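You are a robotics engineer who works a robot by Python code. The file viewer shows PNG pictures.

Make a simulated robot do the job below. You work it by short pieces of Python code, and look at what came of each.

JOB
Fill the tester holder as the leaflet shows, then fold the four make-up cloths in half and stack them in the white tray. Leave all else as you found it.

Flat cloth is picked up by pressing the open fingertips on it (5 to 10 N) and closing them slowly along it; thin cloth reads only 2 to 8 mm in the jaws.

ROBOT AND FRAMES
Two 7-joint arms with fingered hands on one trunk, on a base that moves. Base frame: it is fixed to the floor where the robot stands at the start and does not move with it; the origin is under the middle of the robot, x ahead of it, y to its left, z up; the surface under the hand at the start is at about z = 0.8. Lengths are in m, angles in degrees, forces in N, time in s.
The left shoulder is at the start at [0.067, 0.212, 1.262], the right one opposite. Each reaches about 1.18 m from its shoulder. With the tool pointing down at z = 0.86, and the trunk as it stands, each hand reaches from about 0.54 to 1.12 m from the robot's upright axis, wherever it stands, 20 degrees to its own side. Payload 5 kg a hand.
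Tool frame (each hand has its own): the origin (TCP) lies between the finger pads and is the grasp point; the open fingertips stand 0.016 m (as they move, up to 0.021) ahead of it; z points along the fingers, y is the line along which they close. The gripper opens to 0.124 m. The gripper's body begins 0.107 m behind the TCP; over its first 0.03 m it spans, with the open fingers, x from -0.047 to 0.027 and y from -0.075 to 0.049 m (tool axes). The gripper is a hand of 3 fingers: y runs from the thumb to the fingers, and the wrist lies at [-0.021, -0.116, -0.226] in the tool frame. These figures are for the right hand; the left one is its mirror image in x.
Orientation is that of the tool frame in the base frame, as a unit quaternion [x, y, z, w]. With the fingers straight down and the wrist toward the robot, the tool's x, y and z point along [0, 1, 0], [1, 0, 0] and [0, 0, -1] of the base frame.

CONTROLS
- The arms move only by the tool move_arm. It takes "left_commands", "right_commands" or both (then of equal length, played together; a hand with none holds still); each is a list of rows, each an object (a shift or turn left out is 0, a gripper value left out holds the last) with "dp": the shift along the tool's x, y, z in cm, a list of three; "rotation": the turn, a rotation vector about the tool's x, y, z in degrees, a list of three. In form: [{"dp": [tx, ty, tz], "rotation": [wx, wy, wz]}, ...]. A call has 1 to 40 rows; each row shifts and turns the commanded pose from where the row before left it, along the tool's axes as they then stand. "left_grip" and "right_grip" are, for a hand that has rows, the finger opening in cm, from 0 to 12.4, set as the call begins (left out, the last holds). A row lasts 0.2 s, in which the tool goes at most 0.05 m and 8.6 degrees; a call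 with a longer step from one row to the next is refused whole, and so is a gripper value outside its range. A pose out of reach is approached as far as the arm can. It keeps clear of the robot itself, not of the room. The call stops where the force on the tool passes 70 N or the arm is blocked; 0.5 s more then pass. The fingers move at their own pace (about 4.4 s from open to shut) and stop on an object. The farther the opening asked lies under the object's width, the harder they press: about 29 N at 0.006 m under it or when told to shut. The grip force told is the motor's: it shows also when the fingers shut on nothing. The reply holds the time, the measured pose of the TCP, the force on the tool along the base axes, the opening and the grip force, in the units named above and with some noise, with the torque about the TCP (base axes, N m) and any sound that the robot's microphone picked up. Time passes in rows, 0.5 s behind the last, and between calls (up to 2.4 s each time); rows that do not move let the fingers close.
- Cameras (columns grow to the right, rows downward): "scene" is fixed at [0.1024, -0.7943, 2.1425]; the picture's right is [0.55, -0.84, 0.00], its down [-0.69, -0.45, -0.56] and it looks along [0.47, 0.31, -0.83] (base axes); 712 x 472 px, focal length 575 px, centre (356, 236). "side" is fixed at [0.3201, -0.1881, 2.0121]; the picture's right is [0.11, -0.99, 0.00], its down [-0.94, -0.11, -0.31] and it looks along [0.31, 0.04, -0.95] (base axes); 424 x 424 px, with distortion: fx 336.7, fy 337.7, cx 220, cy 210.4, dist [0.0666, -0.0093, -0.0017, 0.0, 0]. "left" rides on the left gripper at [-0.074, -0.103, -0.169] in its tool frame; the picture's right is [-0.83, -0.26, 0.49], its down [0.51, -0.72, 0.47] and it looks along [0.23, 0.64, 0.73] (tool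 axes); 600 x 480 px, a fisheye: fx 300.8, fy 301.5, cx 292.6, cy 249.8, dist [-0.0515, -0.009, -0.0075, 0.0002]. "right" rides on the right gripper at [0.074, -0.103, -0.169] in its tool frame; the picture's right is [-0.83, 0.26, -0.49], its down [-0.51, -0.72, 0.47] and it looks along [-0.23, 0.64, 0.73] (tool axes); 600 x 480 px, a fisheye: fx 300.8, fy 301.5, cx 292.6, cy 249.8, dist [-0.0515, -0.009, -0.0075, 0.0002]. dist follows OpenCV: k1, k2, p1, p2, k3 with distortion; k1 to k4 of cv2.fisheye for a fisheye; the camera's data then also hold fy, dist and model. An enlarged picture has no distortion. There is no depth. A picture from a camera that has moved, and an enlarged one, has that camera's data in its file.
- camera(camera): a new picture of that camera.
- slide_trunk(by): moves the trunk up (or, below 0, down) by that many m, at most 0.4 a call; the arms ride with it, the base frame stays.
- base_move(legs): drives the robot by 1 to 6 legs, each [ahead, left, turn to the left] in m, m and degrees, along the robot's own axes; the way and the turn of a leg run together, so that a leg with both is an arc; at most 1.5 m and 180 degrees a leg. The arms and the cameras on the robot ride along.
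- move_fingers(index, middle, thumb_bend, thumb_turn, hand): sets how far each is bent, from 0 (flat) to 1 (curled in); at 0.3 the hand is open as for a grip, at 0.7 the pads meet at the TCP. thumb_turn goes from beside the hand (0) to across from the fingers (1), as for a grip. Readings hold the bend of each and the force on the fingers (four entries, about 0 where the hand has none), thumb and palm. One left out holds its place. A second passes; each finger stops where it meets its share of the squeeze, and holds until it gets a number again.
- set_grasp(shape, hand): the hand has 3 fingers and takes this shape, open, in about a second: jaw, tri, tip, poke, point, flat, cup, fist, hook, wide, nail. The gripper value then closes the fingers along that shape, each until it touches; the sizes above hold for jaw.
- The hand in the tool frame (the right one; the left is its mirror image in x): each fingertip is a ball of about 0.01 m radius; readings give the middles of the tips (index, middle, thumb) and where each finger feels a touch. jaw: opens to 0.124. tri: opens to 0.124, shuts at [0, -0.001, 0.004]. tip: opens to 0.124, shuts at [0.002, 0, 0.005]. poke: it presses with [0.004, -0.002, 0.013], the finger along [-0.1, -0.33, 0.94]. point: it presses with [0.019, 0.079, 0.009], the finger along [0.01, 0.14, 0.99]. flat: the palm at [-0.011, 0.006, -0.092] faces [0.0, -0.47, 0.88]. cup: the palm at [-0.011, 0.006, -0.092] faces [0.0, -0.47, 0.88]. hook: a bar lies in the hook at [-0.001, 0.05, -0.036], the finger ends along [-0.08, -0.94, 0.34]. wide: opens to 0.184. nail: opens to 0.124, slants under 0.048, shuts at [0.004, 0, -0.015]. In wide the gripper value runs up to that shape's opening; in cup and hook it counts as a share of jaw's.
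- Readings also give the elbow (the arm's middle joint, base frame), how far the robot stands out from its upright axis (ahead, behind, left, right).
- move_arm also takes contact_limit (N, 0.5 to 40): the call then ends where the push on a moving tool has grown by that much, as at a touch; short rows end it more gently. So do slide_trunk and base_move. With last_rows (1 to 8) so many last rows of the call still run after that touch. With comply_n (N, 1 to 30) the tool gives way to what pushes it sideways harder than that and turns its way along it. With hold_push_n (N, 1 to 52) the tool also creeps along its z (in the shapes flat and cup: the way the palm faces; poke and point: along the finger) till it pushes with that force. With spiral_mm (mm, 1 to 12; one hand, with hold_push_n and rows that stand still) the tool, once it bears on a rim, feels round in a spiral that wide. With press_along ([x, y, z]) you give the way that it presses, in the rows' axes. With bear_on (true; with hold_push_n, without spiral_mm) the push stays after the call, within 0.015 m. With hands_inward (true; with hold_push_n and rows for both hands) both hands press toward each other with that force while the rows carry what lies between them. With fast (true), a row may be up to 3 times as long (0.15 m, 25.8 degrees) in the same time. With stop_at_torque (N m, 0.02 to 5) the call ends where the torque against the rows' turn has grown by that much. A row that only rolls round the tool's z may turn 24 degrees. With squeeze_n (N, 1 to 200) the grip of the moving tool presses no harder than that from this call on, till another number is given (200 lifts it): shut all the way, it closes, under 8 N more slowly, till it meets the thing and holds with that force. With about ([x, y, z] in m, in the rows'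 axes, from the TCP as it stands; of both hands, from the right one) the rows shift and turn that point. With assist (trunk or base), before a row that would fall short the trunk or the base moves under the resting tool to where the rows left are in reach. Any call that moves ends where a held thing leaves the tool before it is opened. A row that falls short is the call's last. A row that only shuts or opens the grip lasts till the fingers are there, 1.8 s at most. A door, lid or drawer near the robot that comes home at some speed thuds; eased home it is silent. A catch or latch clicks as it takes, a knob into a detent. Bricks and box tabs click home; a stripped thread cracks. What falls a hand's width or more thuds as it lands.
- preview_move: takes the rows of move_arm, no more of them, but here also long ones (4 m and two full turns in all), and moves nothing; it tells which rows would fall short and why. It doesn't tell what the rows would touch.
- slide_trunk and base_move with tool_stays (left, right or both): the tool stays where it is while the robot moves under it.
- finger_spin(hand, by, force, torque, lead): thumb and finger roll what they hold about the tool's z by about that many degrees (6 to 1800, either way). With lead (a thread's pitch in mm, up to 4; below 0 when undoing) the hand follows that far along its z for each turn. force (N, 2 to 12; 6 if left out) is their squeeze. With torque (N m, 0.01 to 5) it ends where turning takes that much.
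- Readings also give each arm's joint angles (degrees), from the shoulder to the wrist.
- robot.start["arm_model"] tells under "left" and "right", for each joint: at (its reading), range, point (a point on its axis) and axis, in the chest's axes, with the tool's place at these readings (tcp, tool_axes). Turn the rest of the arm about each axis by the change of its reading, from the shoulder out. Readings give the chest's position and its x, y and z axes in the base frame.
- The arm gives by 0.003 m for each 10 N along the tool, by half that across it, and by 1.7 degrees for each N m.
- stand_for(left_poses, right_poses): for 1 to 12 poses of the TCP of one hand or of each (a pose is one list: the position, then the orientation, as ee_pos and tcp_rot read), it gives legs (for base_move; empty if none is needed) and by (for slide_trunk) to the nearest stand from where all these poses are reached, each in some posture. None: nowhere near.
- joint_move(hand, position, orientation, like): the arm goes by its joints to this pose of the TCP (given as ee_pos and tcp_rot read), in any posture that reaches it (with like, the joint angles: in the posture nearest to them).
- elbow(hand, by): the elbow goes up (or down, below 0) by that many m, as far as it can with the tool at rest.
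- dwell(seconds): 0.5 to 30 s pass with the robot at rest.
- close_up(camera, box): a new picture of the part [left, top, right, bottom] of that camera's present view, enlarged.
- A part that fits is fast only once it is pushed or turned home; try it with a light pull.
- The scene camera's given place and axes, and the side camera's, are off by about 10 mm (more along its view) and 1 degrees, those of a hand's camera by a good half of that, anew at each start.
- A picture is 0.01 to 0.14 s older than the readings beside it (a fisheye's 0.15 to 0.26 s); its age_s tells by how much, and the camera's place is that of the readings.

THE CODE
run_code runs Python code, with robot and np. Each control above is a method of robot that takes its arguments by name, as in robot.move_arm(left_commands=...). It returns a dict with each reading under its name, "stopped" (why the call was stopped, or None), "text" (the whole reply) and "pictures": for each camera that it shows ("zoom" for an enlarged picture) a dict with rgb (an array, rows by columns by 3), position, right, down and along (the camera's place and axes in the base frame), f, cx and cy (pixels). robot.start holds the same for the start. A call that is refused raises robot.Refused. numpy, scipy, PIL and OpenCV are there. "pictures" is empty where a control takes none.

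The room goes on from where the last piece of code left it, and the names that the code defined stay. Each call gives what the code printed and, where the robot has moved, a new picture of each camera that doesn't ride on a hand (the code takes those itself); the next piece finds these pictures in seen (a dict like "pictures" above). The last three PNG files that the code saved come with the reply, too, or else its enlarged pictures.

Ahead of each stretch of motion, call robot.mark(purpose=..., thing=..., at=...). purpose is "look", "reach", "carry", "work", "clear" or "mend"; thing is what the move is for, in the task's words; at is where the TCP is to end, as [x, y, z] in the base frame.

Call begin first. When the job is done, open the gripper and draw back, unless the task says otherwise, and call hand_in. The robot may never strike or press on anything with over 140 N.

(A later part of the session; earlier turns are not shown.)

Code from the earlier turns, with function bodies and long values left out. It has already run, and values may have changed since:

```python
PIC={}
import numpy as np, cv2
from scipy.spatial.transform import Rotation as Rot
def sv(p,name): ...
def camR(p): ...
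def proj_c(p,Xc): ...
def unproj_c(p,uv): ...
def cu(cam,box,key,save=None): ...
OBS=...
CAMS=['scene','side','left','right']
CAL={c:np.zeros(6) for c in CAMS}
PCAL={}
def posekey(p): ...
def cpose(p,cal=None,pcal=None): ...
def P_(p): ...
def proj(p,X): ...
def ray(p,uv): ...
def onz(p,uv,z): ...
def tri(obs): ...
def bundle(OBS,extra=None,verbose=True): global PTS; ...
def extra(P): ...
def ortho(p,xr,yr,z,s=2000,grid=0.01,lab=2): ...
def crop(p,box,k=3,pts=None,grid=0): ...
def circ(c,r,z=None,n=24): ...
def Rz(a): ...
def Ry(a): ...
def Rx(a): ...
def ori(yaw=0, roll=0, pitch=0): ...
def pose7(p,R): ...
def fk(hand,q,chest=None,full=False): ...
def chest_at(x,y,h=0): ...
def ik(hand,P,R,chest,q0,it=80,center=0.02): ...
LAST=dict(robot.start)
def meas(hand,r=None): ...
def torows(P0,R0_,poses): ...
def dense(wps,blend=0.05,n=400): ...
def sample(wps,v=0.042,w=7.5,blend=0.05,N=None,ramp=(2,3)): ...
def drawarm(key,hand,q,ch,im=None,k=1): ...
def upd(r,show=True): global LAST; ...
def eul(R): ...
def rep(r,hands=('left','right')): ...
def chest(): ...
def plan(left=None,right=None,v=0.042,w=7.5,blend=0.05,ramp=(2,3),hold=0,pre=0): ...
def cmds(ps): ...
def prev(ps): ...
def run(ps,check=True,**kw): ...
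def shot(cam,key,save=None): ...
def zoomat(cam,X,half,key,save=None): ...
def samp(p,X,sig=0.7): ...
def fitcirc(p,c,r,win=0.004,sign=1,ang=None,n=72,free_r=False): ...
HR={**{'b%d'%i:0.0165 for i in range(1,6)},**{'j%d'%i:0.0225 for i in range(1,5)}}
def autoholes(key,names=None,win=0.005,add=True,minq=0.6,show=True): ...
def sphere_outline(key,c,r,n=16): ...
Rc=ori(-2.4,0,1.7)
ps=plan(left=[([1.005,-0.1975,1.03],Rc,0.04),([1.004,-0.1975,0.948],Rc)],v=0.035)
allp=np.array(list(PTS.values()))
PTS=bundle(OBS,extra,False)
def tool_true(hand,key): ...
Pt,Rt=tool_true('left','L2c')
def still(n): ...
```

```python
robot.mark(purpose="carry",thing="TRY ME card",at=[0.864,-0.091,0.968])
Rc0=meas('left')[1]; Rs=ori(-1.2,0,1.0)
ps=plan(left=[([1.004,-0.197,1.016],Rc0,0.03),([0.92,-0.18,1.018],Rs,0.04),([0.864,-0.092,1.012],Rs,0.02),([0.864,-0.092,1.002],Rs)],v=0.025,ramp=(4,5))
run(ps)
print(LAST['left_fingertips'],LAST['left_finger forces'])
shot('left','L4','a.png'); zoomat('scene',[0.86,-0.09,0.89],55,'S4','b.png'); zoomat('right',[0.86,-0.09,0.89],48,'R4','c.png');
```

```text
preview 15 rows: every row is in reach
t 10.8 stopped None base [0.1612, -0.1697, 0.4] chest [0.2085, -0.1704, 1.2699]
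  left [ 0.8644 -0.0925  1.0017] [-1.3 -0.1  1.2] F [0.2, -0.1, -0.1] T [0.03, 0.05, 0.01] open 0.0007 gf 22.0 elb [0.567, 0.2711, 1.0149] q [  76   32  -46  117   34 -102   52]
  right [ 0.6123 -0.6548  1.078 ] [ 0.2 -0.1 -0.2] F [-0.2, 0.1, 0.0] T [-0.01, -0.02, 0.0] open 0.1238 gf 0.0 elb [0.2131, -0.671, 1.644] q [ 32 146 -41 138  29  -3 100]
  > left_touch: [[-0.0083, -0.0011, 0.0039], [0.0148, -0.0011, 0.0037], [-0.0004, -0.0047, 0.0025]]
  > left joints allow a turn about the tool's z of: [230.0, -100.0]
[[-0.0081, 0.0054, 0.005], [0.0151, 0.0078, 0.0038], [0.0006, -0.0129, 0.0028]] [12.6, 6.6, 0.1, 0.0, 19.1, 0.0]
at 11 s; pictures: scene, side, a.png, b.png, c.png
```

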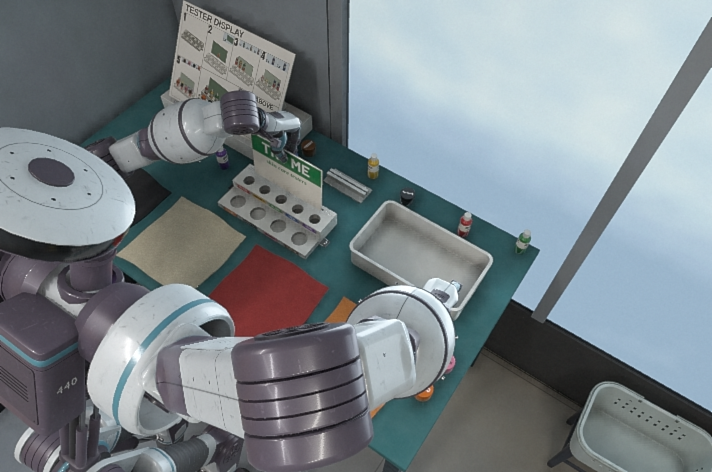

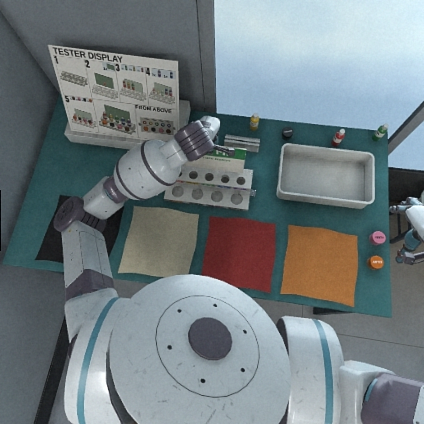

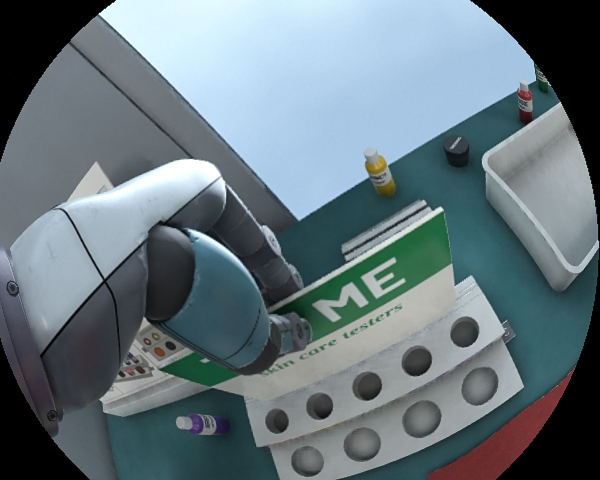

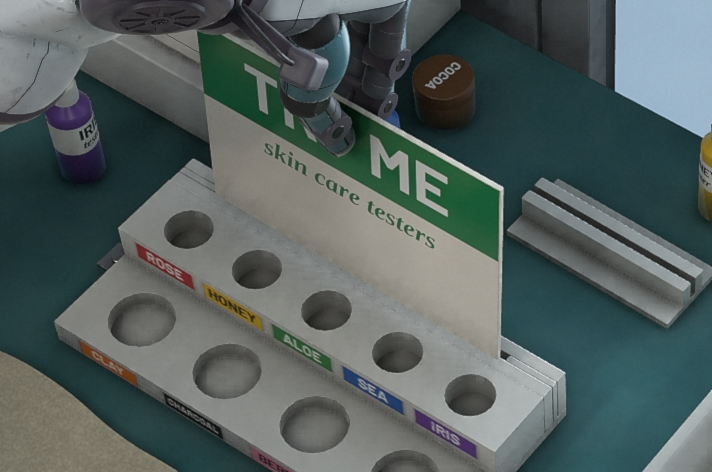

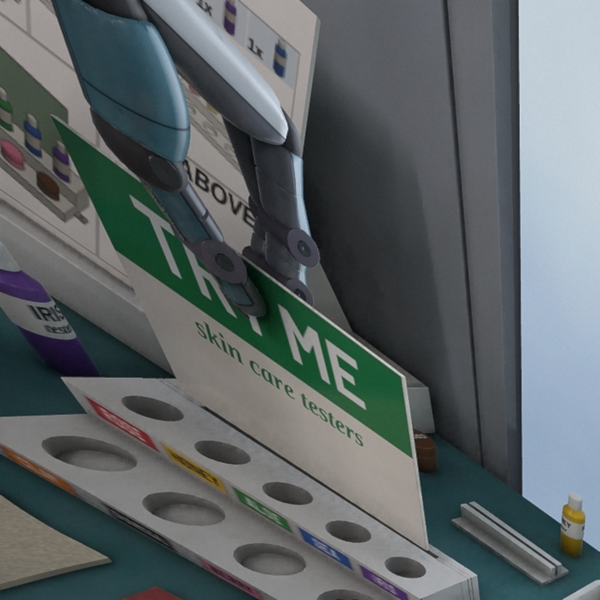

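```python
zoomat('left',[0.855,-0.19,0.865],55,'L4r'); zoomat('left',[0.85,0.02,0.865],50,'L4l')
zoomat('scene',[0.855,-0.19,0.865],40,'S4r'); zoomat('scene',[0.855,0.0,0.865],40,'S4l')
zoomat('right',[0.855,-0.19,0.865],30,'R4r'); zoomat('right',[0.855,0.0,0.865],25,'R4l'); zoomat('side',[0.855,-0.15,0.9],36,'D4r')
PIC['L4m']=cu('left',[290,310,470,450],'L4m')
for k in ['L4r','L4l','L4m','R4r','R4l','S4r','S4l']: autoholes(k,win=0.003,show=False)
print({k:list(OBS.get(k,{})) for k in ['L4r','L4l','L4m','R4r','R4l','S4r','S4l']})
PTS=bundle(OBS,extra,False)
for k,v in PCAL.items(): print(k,np.round(v[:3]*1000,1),np.round(np.degrees(v[3:]),2))
def around(key,X,h=40,k=6):
    u=proj(key,X)[0].astype(int); b=[max(u[0]-h,0),max(u[1]-h,0)]; b+=[b[0]+2*h,b[1]+2*h]
    a=crop(key,b,k); t=np.zeros((2*h*k,2*h*k,3),np.uint8); t[:a.shape[0],:a.shape[1]]=a
    for i in range(0,2*h):
        if (b[0]+i)%10==0: cv2.line(t,(i*k,0),(i*k,8),(255,255,0),1); cv2.putText(t,str(b[0]+i),(i*k+2,20),0,0.4,(255,255,0),1,cv2.LINE_AA)
        if (b[1]+i)%10==0: cv2.line(t,(0,i*k),(8,i*k),(255,255,0),1); cv2.putText(t,str(b[1]+i),(10,i*k+4),0,0.4,(255,255,0),1,cv2.LINE_AA)
    cv2.putText(t,key,(2*h*k-60,2*h*k-8),0,0.6,(255,0,0),1,cv2.LINE_AA); print(key,'box',b,'k',k)
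    return t
sv(np.hstack([around(k,[0.848,-0.209,0.864]) for k in ['L4r','S4r','R4r']]),'a.png')
sv(np.hstack([around(k,[0.853,0.028,0.864]) for k in ['L4l','S4l','R4l']]),'b.png')
```

```text
{'L4r': ['b4', 'b5'], 'L4l': ['b1', 'b2'], 'L4m': ['b2', 'b3', 'b4', 'b5', 'j1', 'j2', 'j3'], 'R4r': ['b3', 'b4', 'b5', 'j3', 'j4'], 'R4l': ['b1', 'b2', 'b3', 'j1', 'j2'], 'S4r': ['b2', 'b3', 'b4', 'b5', 'j3', 'j4'], 'S4l': ['b1', 'b2', 'b3', 'b4', 'j1']}
('left', np.float64(0.566), np.float64(-0.031), np.float64(1.199)) [ 0.6 -1.2 -0.1] [ 0.06 -0.06  0.02]
('left', np.float64(0.726), np.float64(-0.198), np.float64(1.199)) [ 0.2  0.2 -0.6] [-0.08 -0.04 -0.1 ]
('left', np.float64(0.762), np.float64(-0.164), np.float64(1.173)) [ 0.1 -0.   0.5] [ 0.04 -0.01 -0.06]
('left', np.float64(0.902), np.float64(-0.267), np.float64(1.12)) [-0.1  0.9  0.1] [0.05 0.05 0.11]
('right', np.float64(0.346), np.float64(-0.413), np.float64(1.246)) [-0.6 -0.3  0.4] [-0.06 -0.04  0.01]
('right', np.float64(0.508), np.float64(-0.582), np.float64(1.246)) [-0.6  0.7 -0.5] [0.01 0.07 0.  ]
L4r box [np.int64(289), np.int64(211), np.int64(369), np.int64(291)] k 6
S4r box [np.int64(342), np.int64(225), np.int64(422), np.int64(305)] k 6
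R4r box [np.int64(372), np.int64(355), np.int64(452), np.int64(435)] k 6
L4l box [np.int64(254), np.int64(218), np.int64(334), np.int64(298)] k 6
S4l box [np.int64(271), np.int64(178), np.int64(351), np.int64(258)] k 6
R4l box [np.int64(169), np.int64(409), np.int64(249), np.int64(489)] k 6
at 11 s; pictures: a.png, b.png
```

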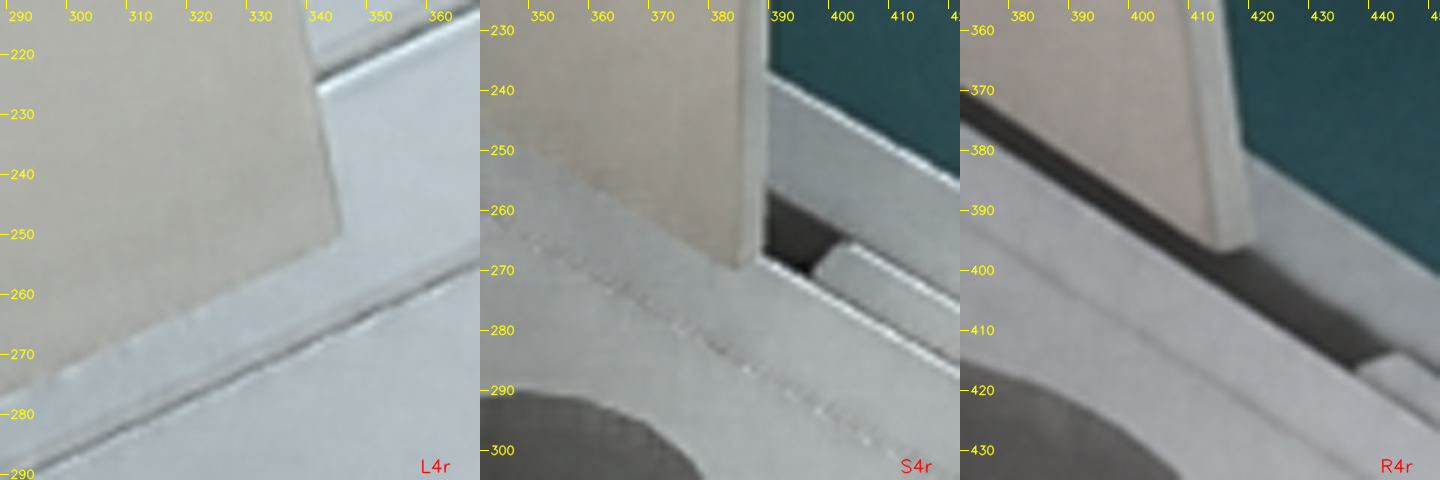

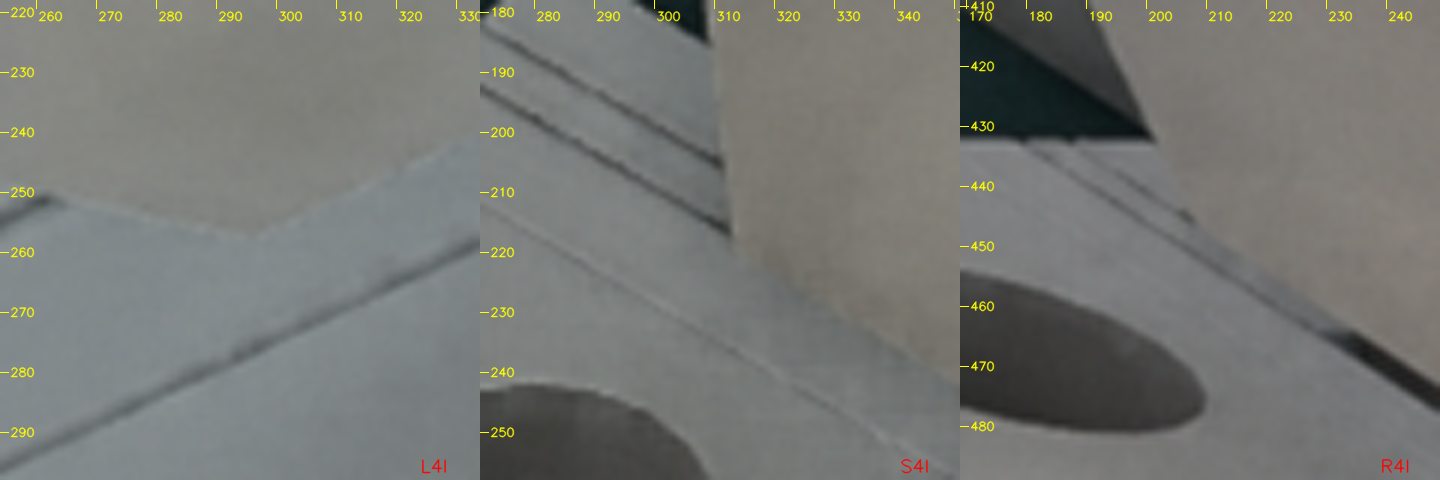

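```python
def tri2(obs):
    X=tri(obs); print(X,[np.round(proj(k,X)[0]-uv,1).tolist() for k,uv in obs]); return X
BR=tri2([('L4r',(346.2,249.7)),('S4r',(384.7,270.0)),('R4r',(414.6,397.3))])
BL=tri2([('L4l',(296.2,257.2)),('S4l',(313.3,220.8)),('R4l',(208.3,446.3))])
TR=tri2([('L4',(444.5,210)),('S4',(500,188)),('R4',(404,376))])
TL=tri2([('L4',(160,370)),('R4',(52,116))])
zt=np.mean([PTS['b%d'%i][2] for i in range(1,6)]); print('zt',zt)
# slot edges from the rectified start pictures
for k in ['S0h','D0h','L0h','R0c']:
    res=[]
    for y in np.arange(-0.2,0.021,0.02):
        xs=np.arange(0.848,0.874,0.0001); I=samp(k,np.c_[xs,0*xs+y,0*xs+zt]).sum(1); g=np.gradient(I)
        if np.isfinite(g).all(): res.append((y,xs[g.argmin()],xs[g.argmax()]))
    res=np.array(res); a=np.polyfit(res[:,0]+0.09,res[:,1],1); b=np.polyfit(res[:,0]+0.09,res[:,2],1)
    ys=np.arange(-0.22,0.04,0.0001); xs=(a[1]+b[1])/2+0.021*(ys+0.09); g=np.nan_to_num(np.gradient(samp(k,np.c_[xs,ys,0*ys+zt]).sum(1)))
    print(k,'front',a,'back',b,'ends',ys[g.argmin()].round(4),ys[g.argmax()].round(4))
print('yaw bottom',np.degrees(np.arctan2(-(BL-BR)[0],(BL-BR)[1])),'roll',np.degrees((BL-BR)[2]/0.237),'lean',np.degrees((TR-BR)[0]/0.158),np.degrees((TL-BL)[0]/0.158),'len',np.linalg.norm(BL-BR))
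```

```text
[ 0.8458 -0.2121  0.8657] [[0.8, 1.2], [0.3, -1.0], [0.2, 0.6]]
[0.8514 0.0247 0.8677] [[1.7, 1.7], [0.3, -2.0], [0.0, 0.6]]
[ 0.8575 -0.2138  1.0245] [[-0.5, -1.6], [0.8, 0.2], [-1.8, 0.0]]
[0.8608 0.0192 1.0264] [[-0.0, 0.0], [0.1, 0.0]]
zt 0.8517472563943796
S0h front [-0.0456  0.8658] back [0.0233 0.8637] ends -0.0193 -0.1147
D0h front [-0.0287  0.8646] back [0.0188 0.8637] ends -0.2112 -0.2167
L0h front [0.0237 0.8622] back [0.0234 0.864 ] ends -0.2104 0.0306
R0c front [0.039  0.8651] back [0.0222 0.8637] ends -0.2108 0.0112
yaw bottom -1.3379216112038663 roll 0.4836159251596984 lean 4.228877902680494 3.435338077111305 len 0.23688002834009608
at 11 s; pictures: none, as the robot has not moved
```

```python
SLOT=np.array([0.8612,-0.0902,0.8517])
Bc=(BL+BR)/2+np.array([0.00175,0,0])
def rigid(hand,Rw,frm,to):
    P,R=meas(hand); return Rw@(P-frm)+to,Rw@R
Pn,Rn=rigid('left',Rz(0.1)@Ry(-3.7),Bc,SLOT+[0,0,0.0055]); print(Pn,eul(Rn))
ps=plan(left=[(Pn,Rn)],v=0.008,w=1.5,ramp=(1,1)); run(ps)
def cardpics(n):
    zoomat('left',[0.86,-0.19,0.86],55,'L%dr'%n); zoomat('left',[0.85,0.02,0.86],50,'L%dl'%n); cu('left',[290,310,470,450],'L%dm'%n)
    zoomat('scene',[0.86,-0.19,0.86],40,'S%dr'%n); zoomat('scene',[0.86,0.0,0.86],40,'S%dl'%n)
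    zoomat('right',[0.86,-0.19,0.86],25,'R%dr'%n); zoomat('right',[0.86,0.0,0.86],20,'R%dl'%n)
cardpics(5)
for k in ['L5r','L5l','L5m']: autoholes(k,win=0.003,show=False)
PTS=bundle(OBS,extra,False); print(PTS['b3'])
sv(np.hstack([around(k,[0.858,-0.209,0.855]) for k in ['L5r','S5r','R5r']]),'a.png')
sv(np.hstack([around(k,[0.863,0.028,0.855]) for k in ['L5l','S5l','R5l']]),'b.png')
zoomat('scene',[0.86,-0.09,0.92],55,'S5','c.png');
```

```text
[ 0.8665 -0.089   0.9928] [-1.199  -0.011  -2.4846]
preview 4 rows: every row is in reach
t 11.9 stopped None base [0.1612, -0.1697, 0.4] chest [0.2085, -0.1704, 1.2699]
  left [ 0.8667 -0.0894  0.9933] [-1.3  0.1 -2.8] F [0.0, 0.2, -0.2] T [-0.03, 0.02, -0.01] open 0.0007 gf 22.4 elb [0.555, 0.2812, 1.0079] q [ 74  33 -47 119  30 -98  53]
  right [ 0.6123 -0.6547  1.078 ] [ 0.2 -0.1 -0.2] F [-0.1, 0.1, 0.0] T [-0.02, 0.0, 0.0] open 0.1238 gf 0.1 elb [0.2131, -0.671, 1.644] q [ 32 146 -41 138  29  -3 100]
  > left_touch: [[-0.0073, -0.0008, 0.0043], [0.0143, -0.0007, 0.0039], [-0.0005, -0.0047, 0.0034]]
  > left joints allow a turn about the tool's z of: [230.0, -100.0]
[ 0.8234 -0.0891  0.8516]
L5r box [np.int64(275), np.int64(193), np.int64(355), np.int64(273)] k 6
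S5r box [np.int64(349), np.int64(228), np.int64(429), np.int64(308)] k 6
R5r box [np.int64(383), np.int64(363), np.int64(463), np.int64(443)] k 6
L5l box [np.int64(254), np.int64(166), np.int64(334), np.int64(246)] k 6
S5l box [np.int64(280), np.int64(177), np.int64(360), np.int64(257)] k 6
R5l box [np.int64(196), np.int64(434), np.int64(276), np.int64(514)] k 6
at 12 s; pictures: scene, side, a.png, b.png, c.png
```

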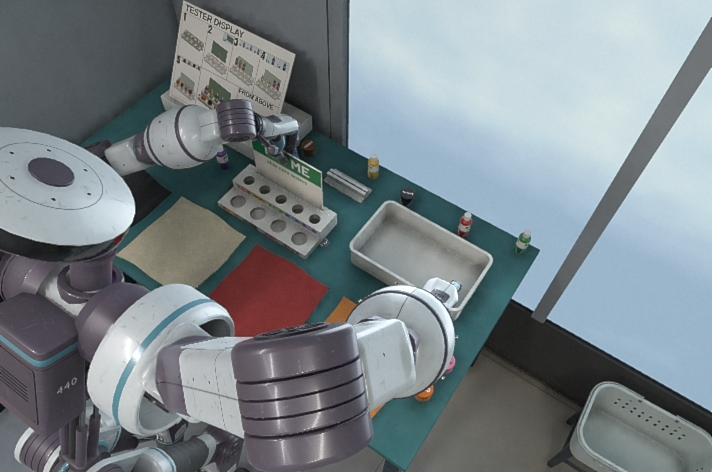

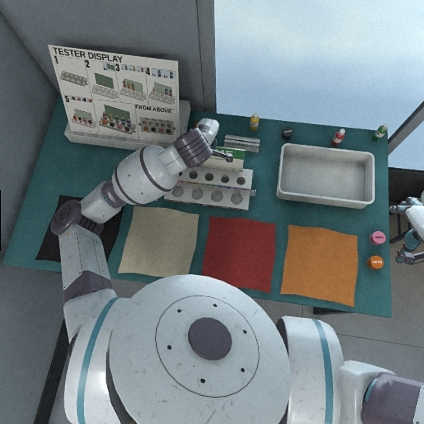

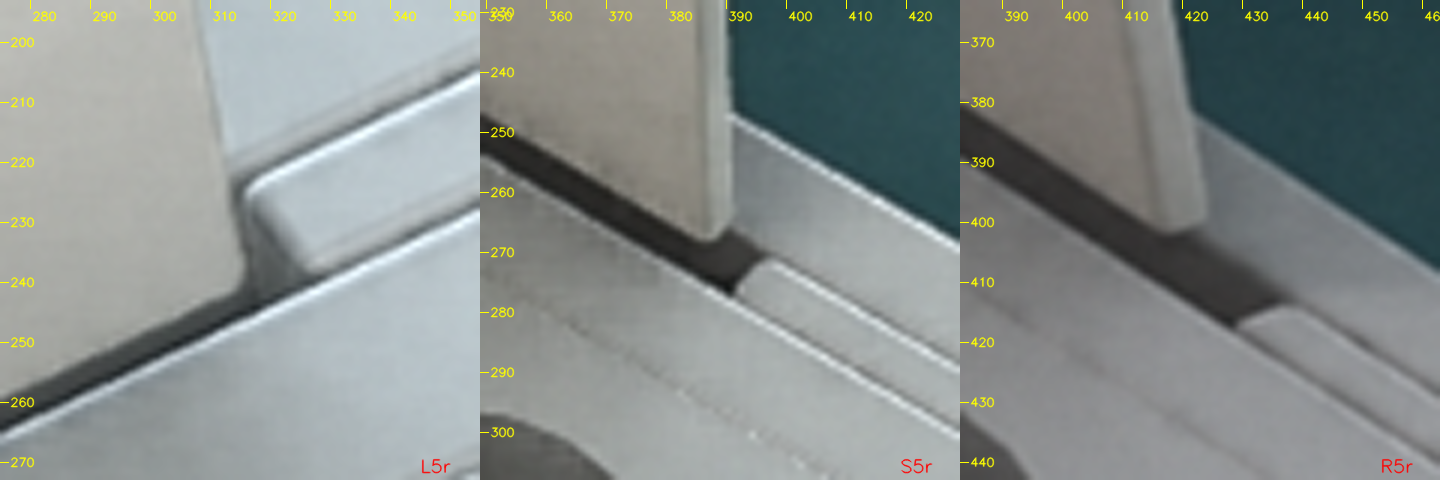

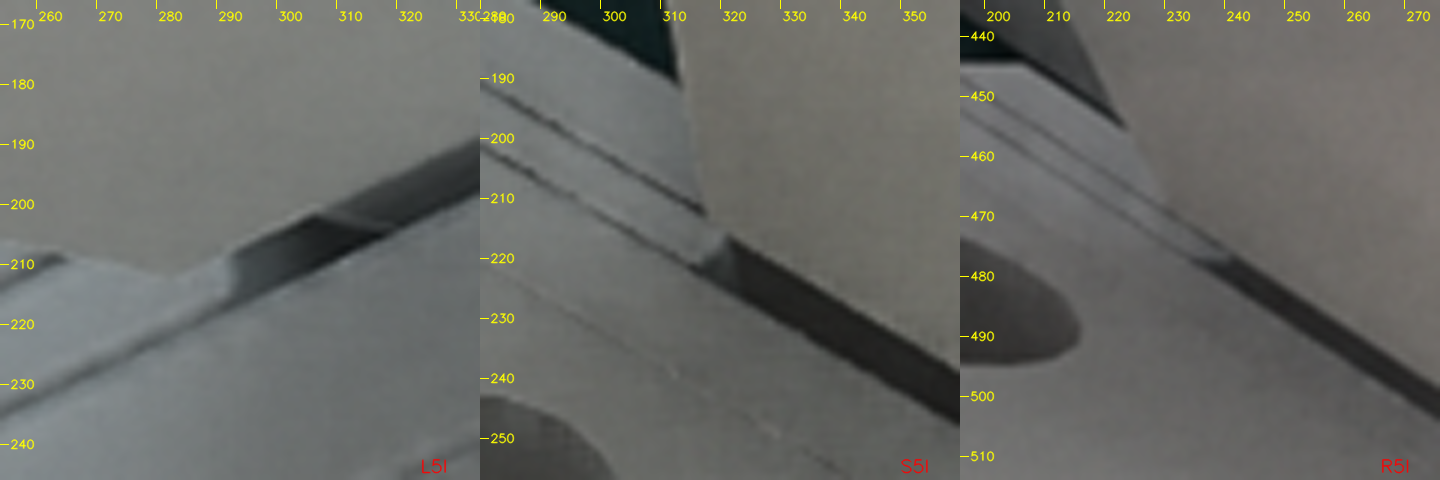

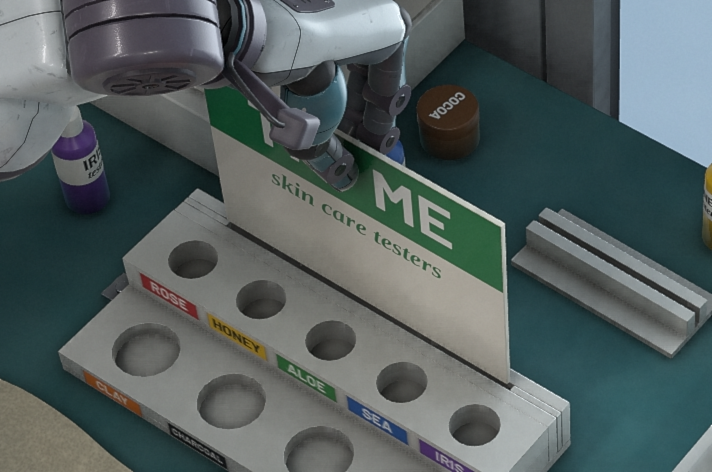

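```python
BR=tri2([('L5r',(316.3,240.3)),('S5r',(386.3,268.7)),('R5r',(416.2,402.5))])
BL=tri2([('L5l',(283,212.2)),('S5l',(317.6,214.0)),('R5l',(231,470.3))])
sR=tri2([('L5r',(325.5,239.7)),('S5r',(391,277)),('R5r',(428.3,417.3))])
sL=tri2([('L5l',(292.5,216.0)),('S5l',(320,224)),('R5l',(238,479))])
print('right',(BR-sR)*1000,'left',(BL-sL)*1000)
```

```text
[ 0.8563 -0.2081  0.8555] [[-0.3, -0.3], [-0.7, 0.6], [0.9, -0.3]]
[0.8626 0.0304 0.8565] [[1.5, -0.9], [-1.8, 0.5], [0.9, -0.2]]
[ 0.857  -0.2107  0.8506] [[-0.2, -0.0], [0.4, 0.1], [-0.5, -0.2]]
[0.8629 0.0304 0.8501] [[5.0, -3.4], [-2.0, -1.6], [-0.8, -0.2]]
right [-0.6406  2.6568  4.9091] left [-0.3495  0.0018  6.3819]
at 12 s; pictures: none, as the robot has not moved
```

```python
def down_list(P,R,steps):
    out=[]; P=np.array(P,float)
    for s in steps: P=P-[0,0,s]; out.append((P,R))
    return out
P,R=meas('left'); Bc=(BL+BR)/2
Pn,Rn=rigid('left',Rz(0.15),Bc,Bc+[0.0006,-0.0014,0])
ps={'left':down_list(Pn,Rn,[0.0005,0.001]+[0.0015]*5+[0.003]+[0.004]*4+[0.002]*10)}
robot.mark(purpose="carry",thing="TRY ME card",at=[0.867,-0.091,0.958])
run(ps,contact_limit=5)
print('went',(P-meas('left')[0])*1000,LAST['left_fingertips'])
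zoomat('scene',[0.86,-0.09,0.9],55,'S6','c.png');shot('left','L6','a.png');
```

```text
preview 22 rows: every row is in reach
t 13.8 stopped stopped in row 7 (left hand): the force on the tool changed by as much as was asked; the commanded pose now lies on the row's line, as far along as the tool got base [0.1613, -0.1697, 0.4] chest [0.2089, -0.1703, 1.2698]
  left [ 0.8671 -0.0898  0.9888] [-1.3  0.1 -2.7] F [0.1, -0.3, -0.5] T [0.04, 0.01, 0.02] open 0.0007 gf 21.4 elb [0.554, 0.28, 1.0051] q [ 74  33 -47 119  30 -98  53]
  right [ 0.6126 -0.6547  1.0779] [ 0.2 -0.1 -0.2] F [0.0, 0.1, -0.3] T [-0.01, -0.04, -0.01] open 0.1238 gf 0.1 elb [0.2131, -0.6701, 1.644] q [ 32 146 -41 138  29  -3 100]
  > left_touch: [[-0.0072, -0.0009, 0.0034], [0.0147, -0.0008, 0.0039], [0.0002, -0.0043, 0.003]]
  > left joints allow a turn about the tool's z of: [230.0, -100.0]
  > stopped in row 7 (left hand): the force on the tool changed by as much as was asked; the commanded pose now lies on the row's line, as far along as the tool got
went [-0.4  0.4  4.5] [[-0.0081, 0.0054, 0.005], [0.0151, 0.0078, 0.0038], [0.0006, -0.0129, 0.0028]]
at 14 s; pictures: scene, side, c.png, a.png
```

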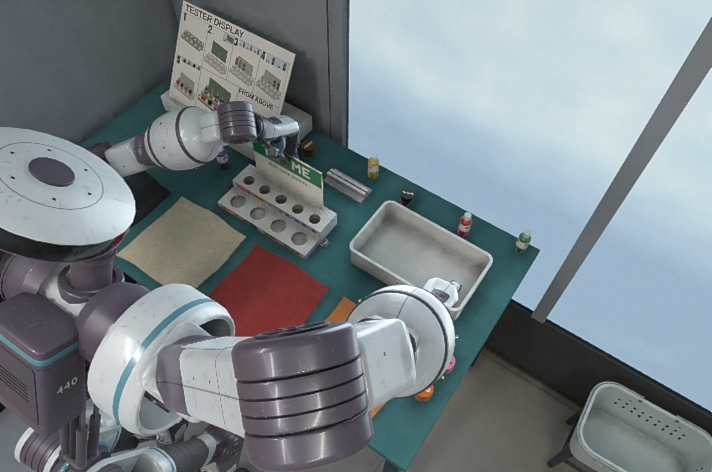

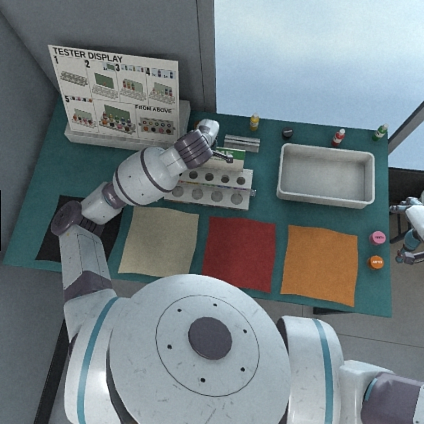

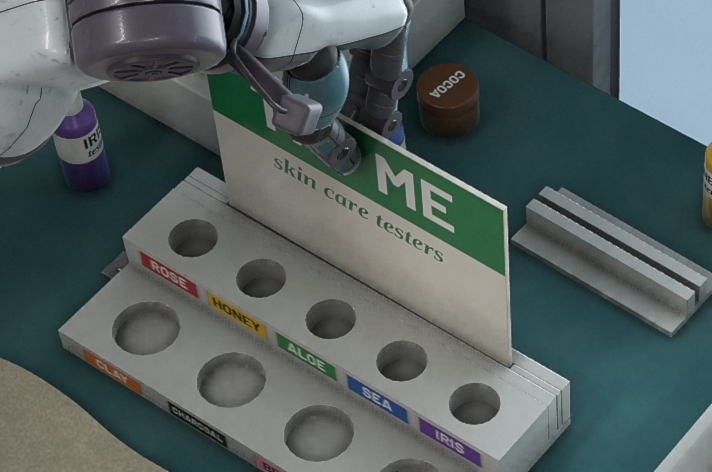

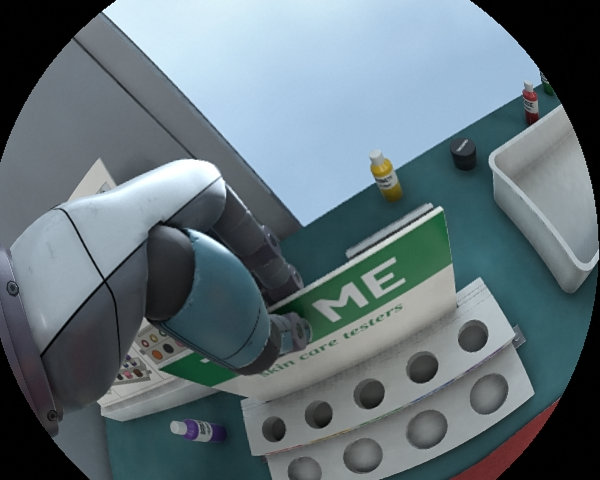

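```python
cardpics(7)
for k in ['L7r','L7l','L7m']: autoholes(k,win=0.003,show=False)
PTS=bundle(OBS,extra,False); print(PTS['b3'])
sv(np.hstack([around(k,[0.858,-0.209,0.853]) for k in ['L7r','S7r','R7r']]),'a.png')
sv(np.hstack([around(k,[0.863,0.028,0.853]) for k in ['L7l','S7l','R7l']]),'b.png')
zoomat('left',[0.858,-0.209,0.853],25,'L7rr');zoomat('left',[0.863,0.028,0.853],25,'L7ll')
sv(np.hstack([PIC['L7ll']['rgb'],PIC['L7rr']['rgb']]),'c.png')
```

```text
[ 0.8232 -0.0892  0.8518]
L7r box [np.int64(276), np.int64(200), np.int64(356), np.int64(280)] k 6
S7r box [np.int64(349), np.int64(231), np.int64(429), np.int64(311)] k 6
R7r box [np.int64(377), np.int64(362), np.int64(457), np.int64(442)] k 6
L7l box [np.int64(254), np.int64(173), np.int64(334), np.int64(253)] k 6
S7l box [np.int64(281), np.int64(180), np.int64(361), np.int64(260)] k 6
R7l box [np.int64(196), np.int64(437), np.int64(276), np.int64(517)] k 6
at 14 s; pictures: a.png, b.png, c.png
```

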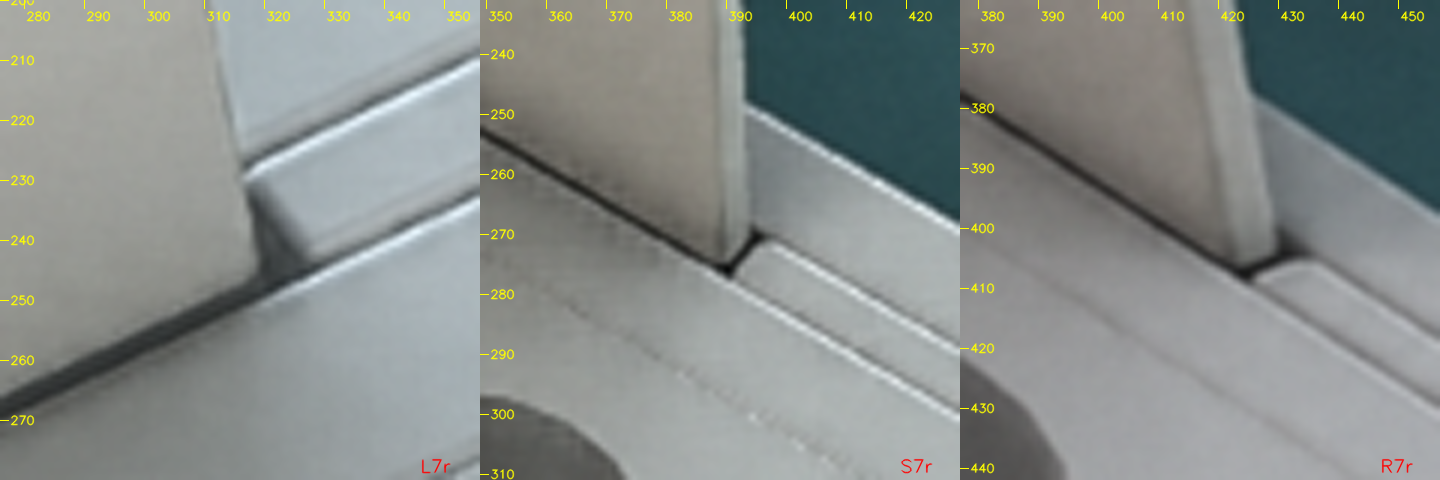

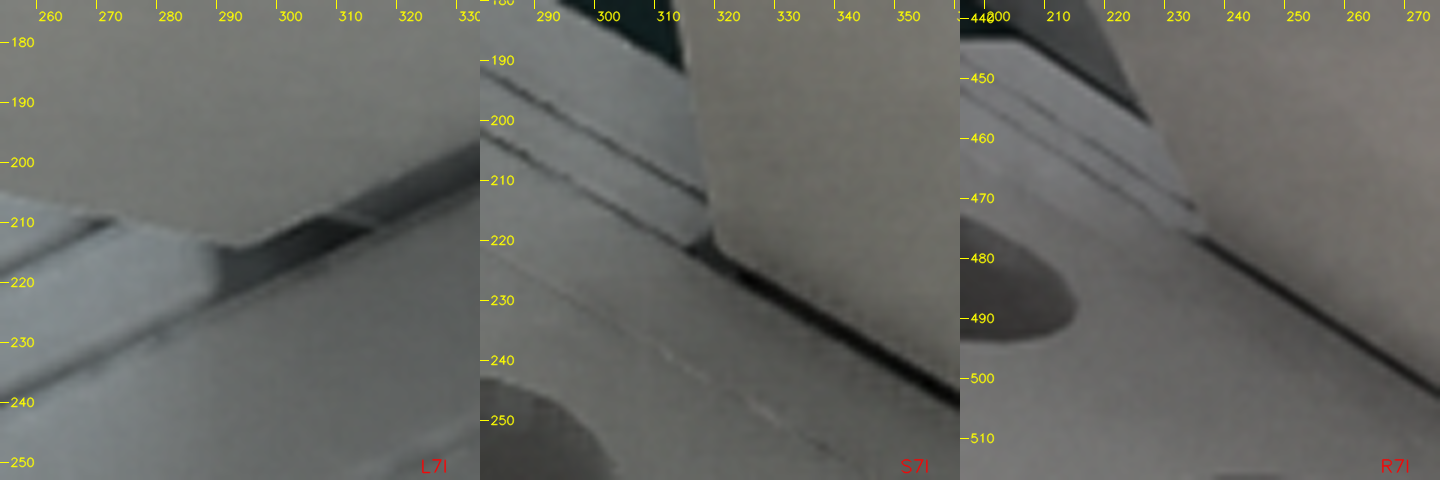

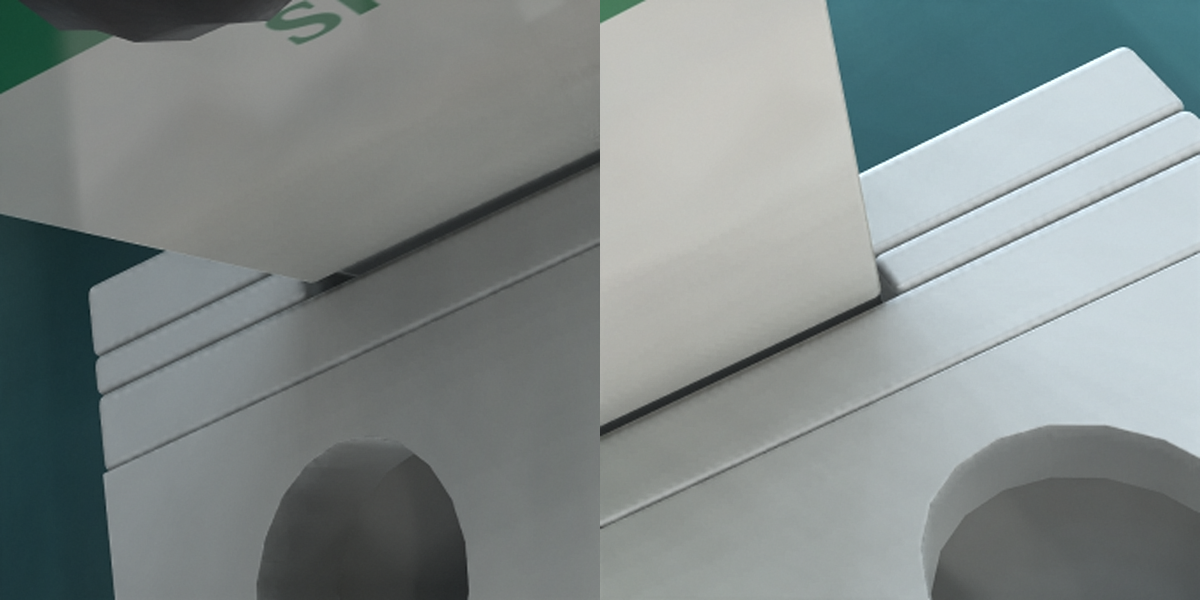

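```python
P,R=meas('left')
Pn=P+[-0.0008,-0.0002,0]; Rn=Rz(0.12)@R
ps={'left':down_list(Pn,Rn,[-0.0004,0,0.0006,0.001,0.001,0.001,0.0015,0.002]+[0.004]*4+[0.002]*10)}
run(ps,contact_limit=5)
print('went',(P-meas('left')[0])*1000,LAST['left_fingertips'])
zoomat('left',[0.858,-0.209,0.853],25,'L8rr');zoomat('left',[0.863,0.028,0.853],25,'L8ll')
sv(np.hstack([PIC['L8ll']['rgb'],PIC['L8rr']['rgb']]),'c.png')
zoomat('scene',[0.86,-0.09,0.9],55,'S8','b.png');
```

```text
preview 22 rows: every row is in reach
t 17.3 stopped stopped in row 15 (left hand): the force on the tool changed by as much as was asked; the commanded pose now lies on the row's line, as far along as the tool got base [0.1612, -0.1697, 0.4] chest [0.2084, -0.1702, 1.2699]
  left [ 0.8663 -0.0894  0.9659] [-0.6  0.  -2.8] F [0.1, 0.9, 0.7] T [-0.01, -0.01, 0.02] open 0.0 gf 22.0 elb [0.544, 0.2818, 0.9942] q [ 72  33 -48 119  28 -97  54]
  right [ 0.6121 -0.6546  1.0781] [ 0.2 -0.1 -0.2] F [-0.2, -0.1, 0.0] T [0.01, -0.03, 0.01] open 0.1238 gf 0.0 elb [0.2131, -0.6701, 1.644] q [ 32 146 -41 138  29  -3 100]
  > left_touch: [[-0.0085, -0.0009, 0.0056], [0.0152, -0.0003, 0.0041], [-0.0011, -0.0057, 0.003]]
  > left joints allow a turn about the tool's z of: [230.0, -30.0]
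  > stopped in row 15 (left hand): the force on the tool changed by as much as was asked; the commanded pose now lies on the row's line, as far along as the tool got
went [ 0.8 -0.4 22.9] [[-0.0102, 0.0058, 0.0057], [0.0145, 0.0068, 0.0047], [0.0006, -0.0129, 0.0028]]
at 17 s; pictures: scene, side, c.png, b.png
```

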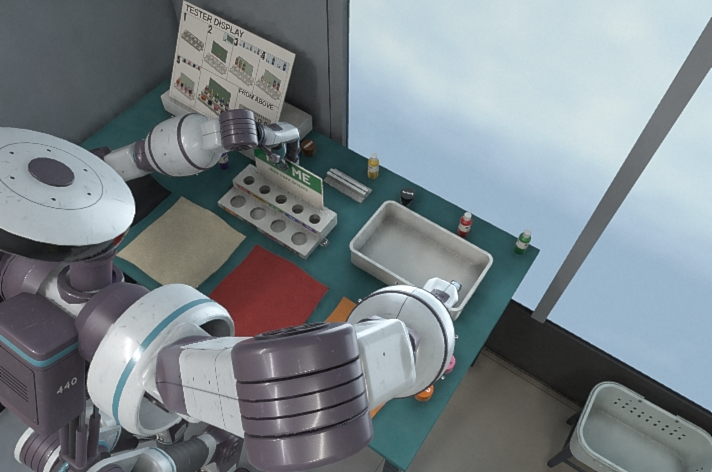

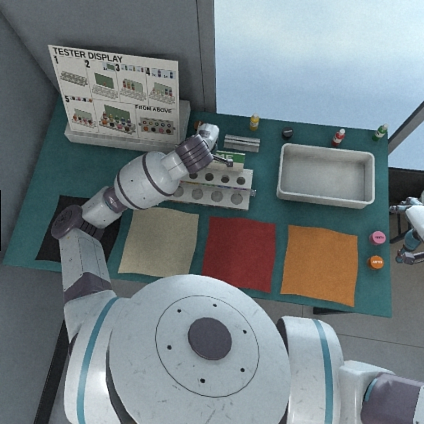

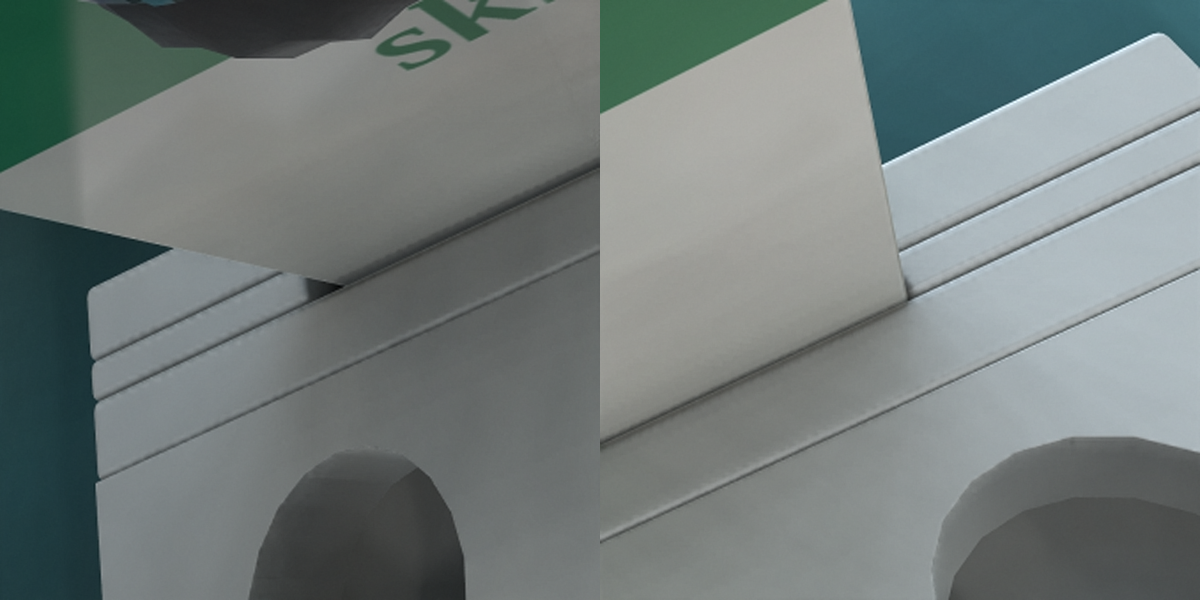

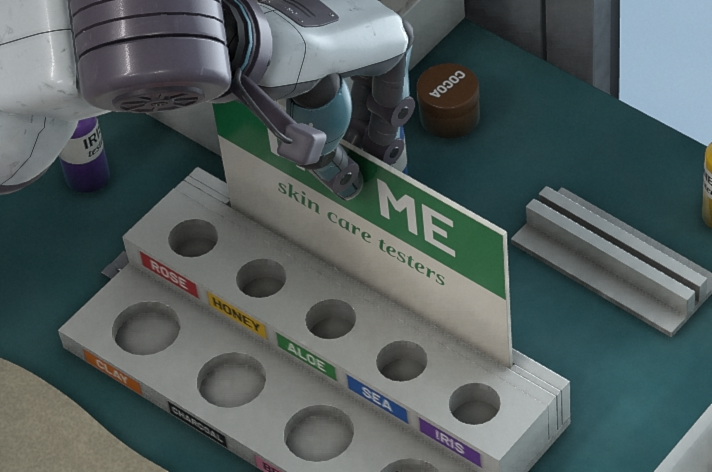

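```python
def ony(p,uv,y):
    o,d=ray(p,uv); d=d[0]; return o+d*(y-o[1])/d[1]
def onx(p,uv,x):
    o,d=ray(p,uv); d=d[0]; return o+d*(x-o[0])/d[0]
print(ony('L5l',(307,202),0.0304),ony('L5l',(319,204.5),0.0304),ony('L7l',(308,209),0.0304))
ims=[]
for k,n in [('L5m','b4'),('L5m','j2'),('D0h','b3'),('D0h','j3')]:
    c=PTS[n]; u=proj(k,c)[0].astype(int); h=60 if k[0]=='L' else 40
    pts=np.vstack([circ(c,HR[n],c[2]-d,40) for d in ((0.023,0.030) if n[0]=='b' else (0.010,0.014))])
    ims.append(cv2.resize(crop(k,[u[0]-h,u[1]-h,u[0]+h,u[1]+h],int(480/h/2),pts),(480,480)))
sv(np.vstack([np.hstack(ims[:2]),np.hstack(ims[2:])]),'a.png')
```

```text
[0.8662 0.0304 0.8443] [0.8662 0.0304 0.8381] [0.8663 0.0304 0.842 ]
at 17 s; pictures: a.png
```

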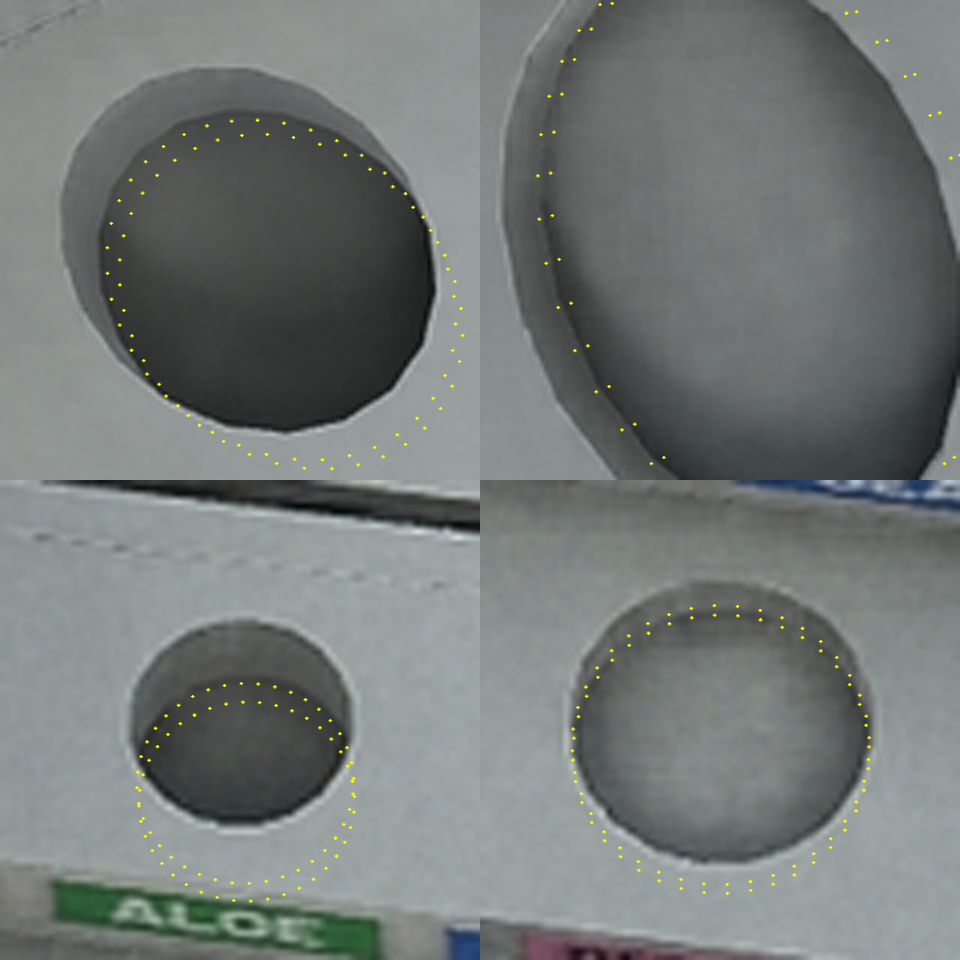

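```python
P,R=meas('left')
robot.mark(purpose="clear",thing="TRY ME card",at=[0.72,0.27,1.04])
ps=plan(left=[(P+[-0.002,0,0.075],R,0.025),([0.72,0.27,1.04],ori(-10))],pre=4,v=0.045)
run(ps,left_grip=5.0)
zoomat('scene',[0.86,-0.09,0.9],55,'S9','a.png'); zoomat('side',[0.86,-0.09,0.9],48,'D9','b.png'); zoomat('right',[0.86,-0.09,0.9],45,'R9','c.png');
```

```text
preview 17 rows: every row is in reach
t 22.8 stopped None base [0.1612, -0.1697, 0.4] chest [0.2087, -0.1704, 1.2694]
  left [0.7216 0.2699 1.0398] [-10.6   0.1  -0.1] F [0.1, -0.1, 0.3] T [0.02, 0.04, 0.0] open 0.0508 gf 0.0 elb [0.2289, 0.5069, 1.3753] q [ 39 105 -22 128  78 -42  32]
  right [ 0.6123 -0.6549  1.0779] [ 0.2 -0.1 -0.2] F [0.0, 0.0, -0.2] T [-0.01, -0.02, 0.0] open 0.1238 gf 0.0 elb [0.2131, -0.6701, 1.644] q [ 32 146 -41 138  30  -3  98]
  > left joints allow a turn about the tool's z of: [200.0, -70.0]
at 23 s; pictures: scene, side, a.png, b.png, c.png
```

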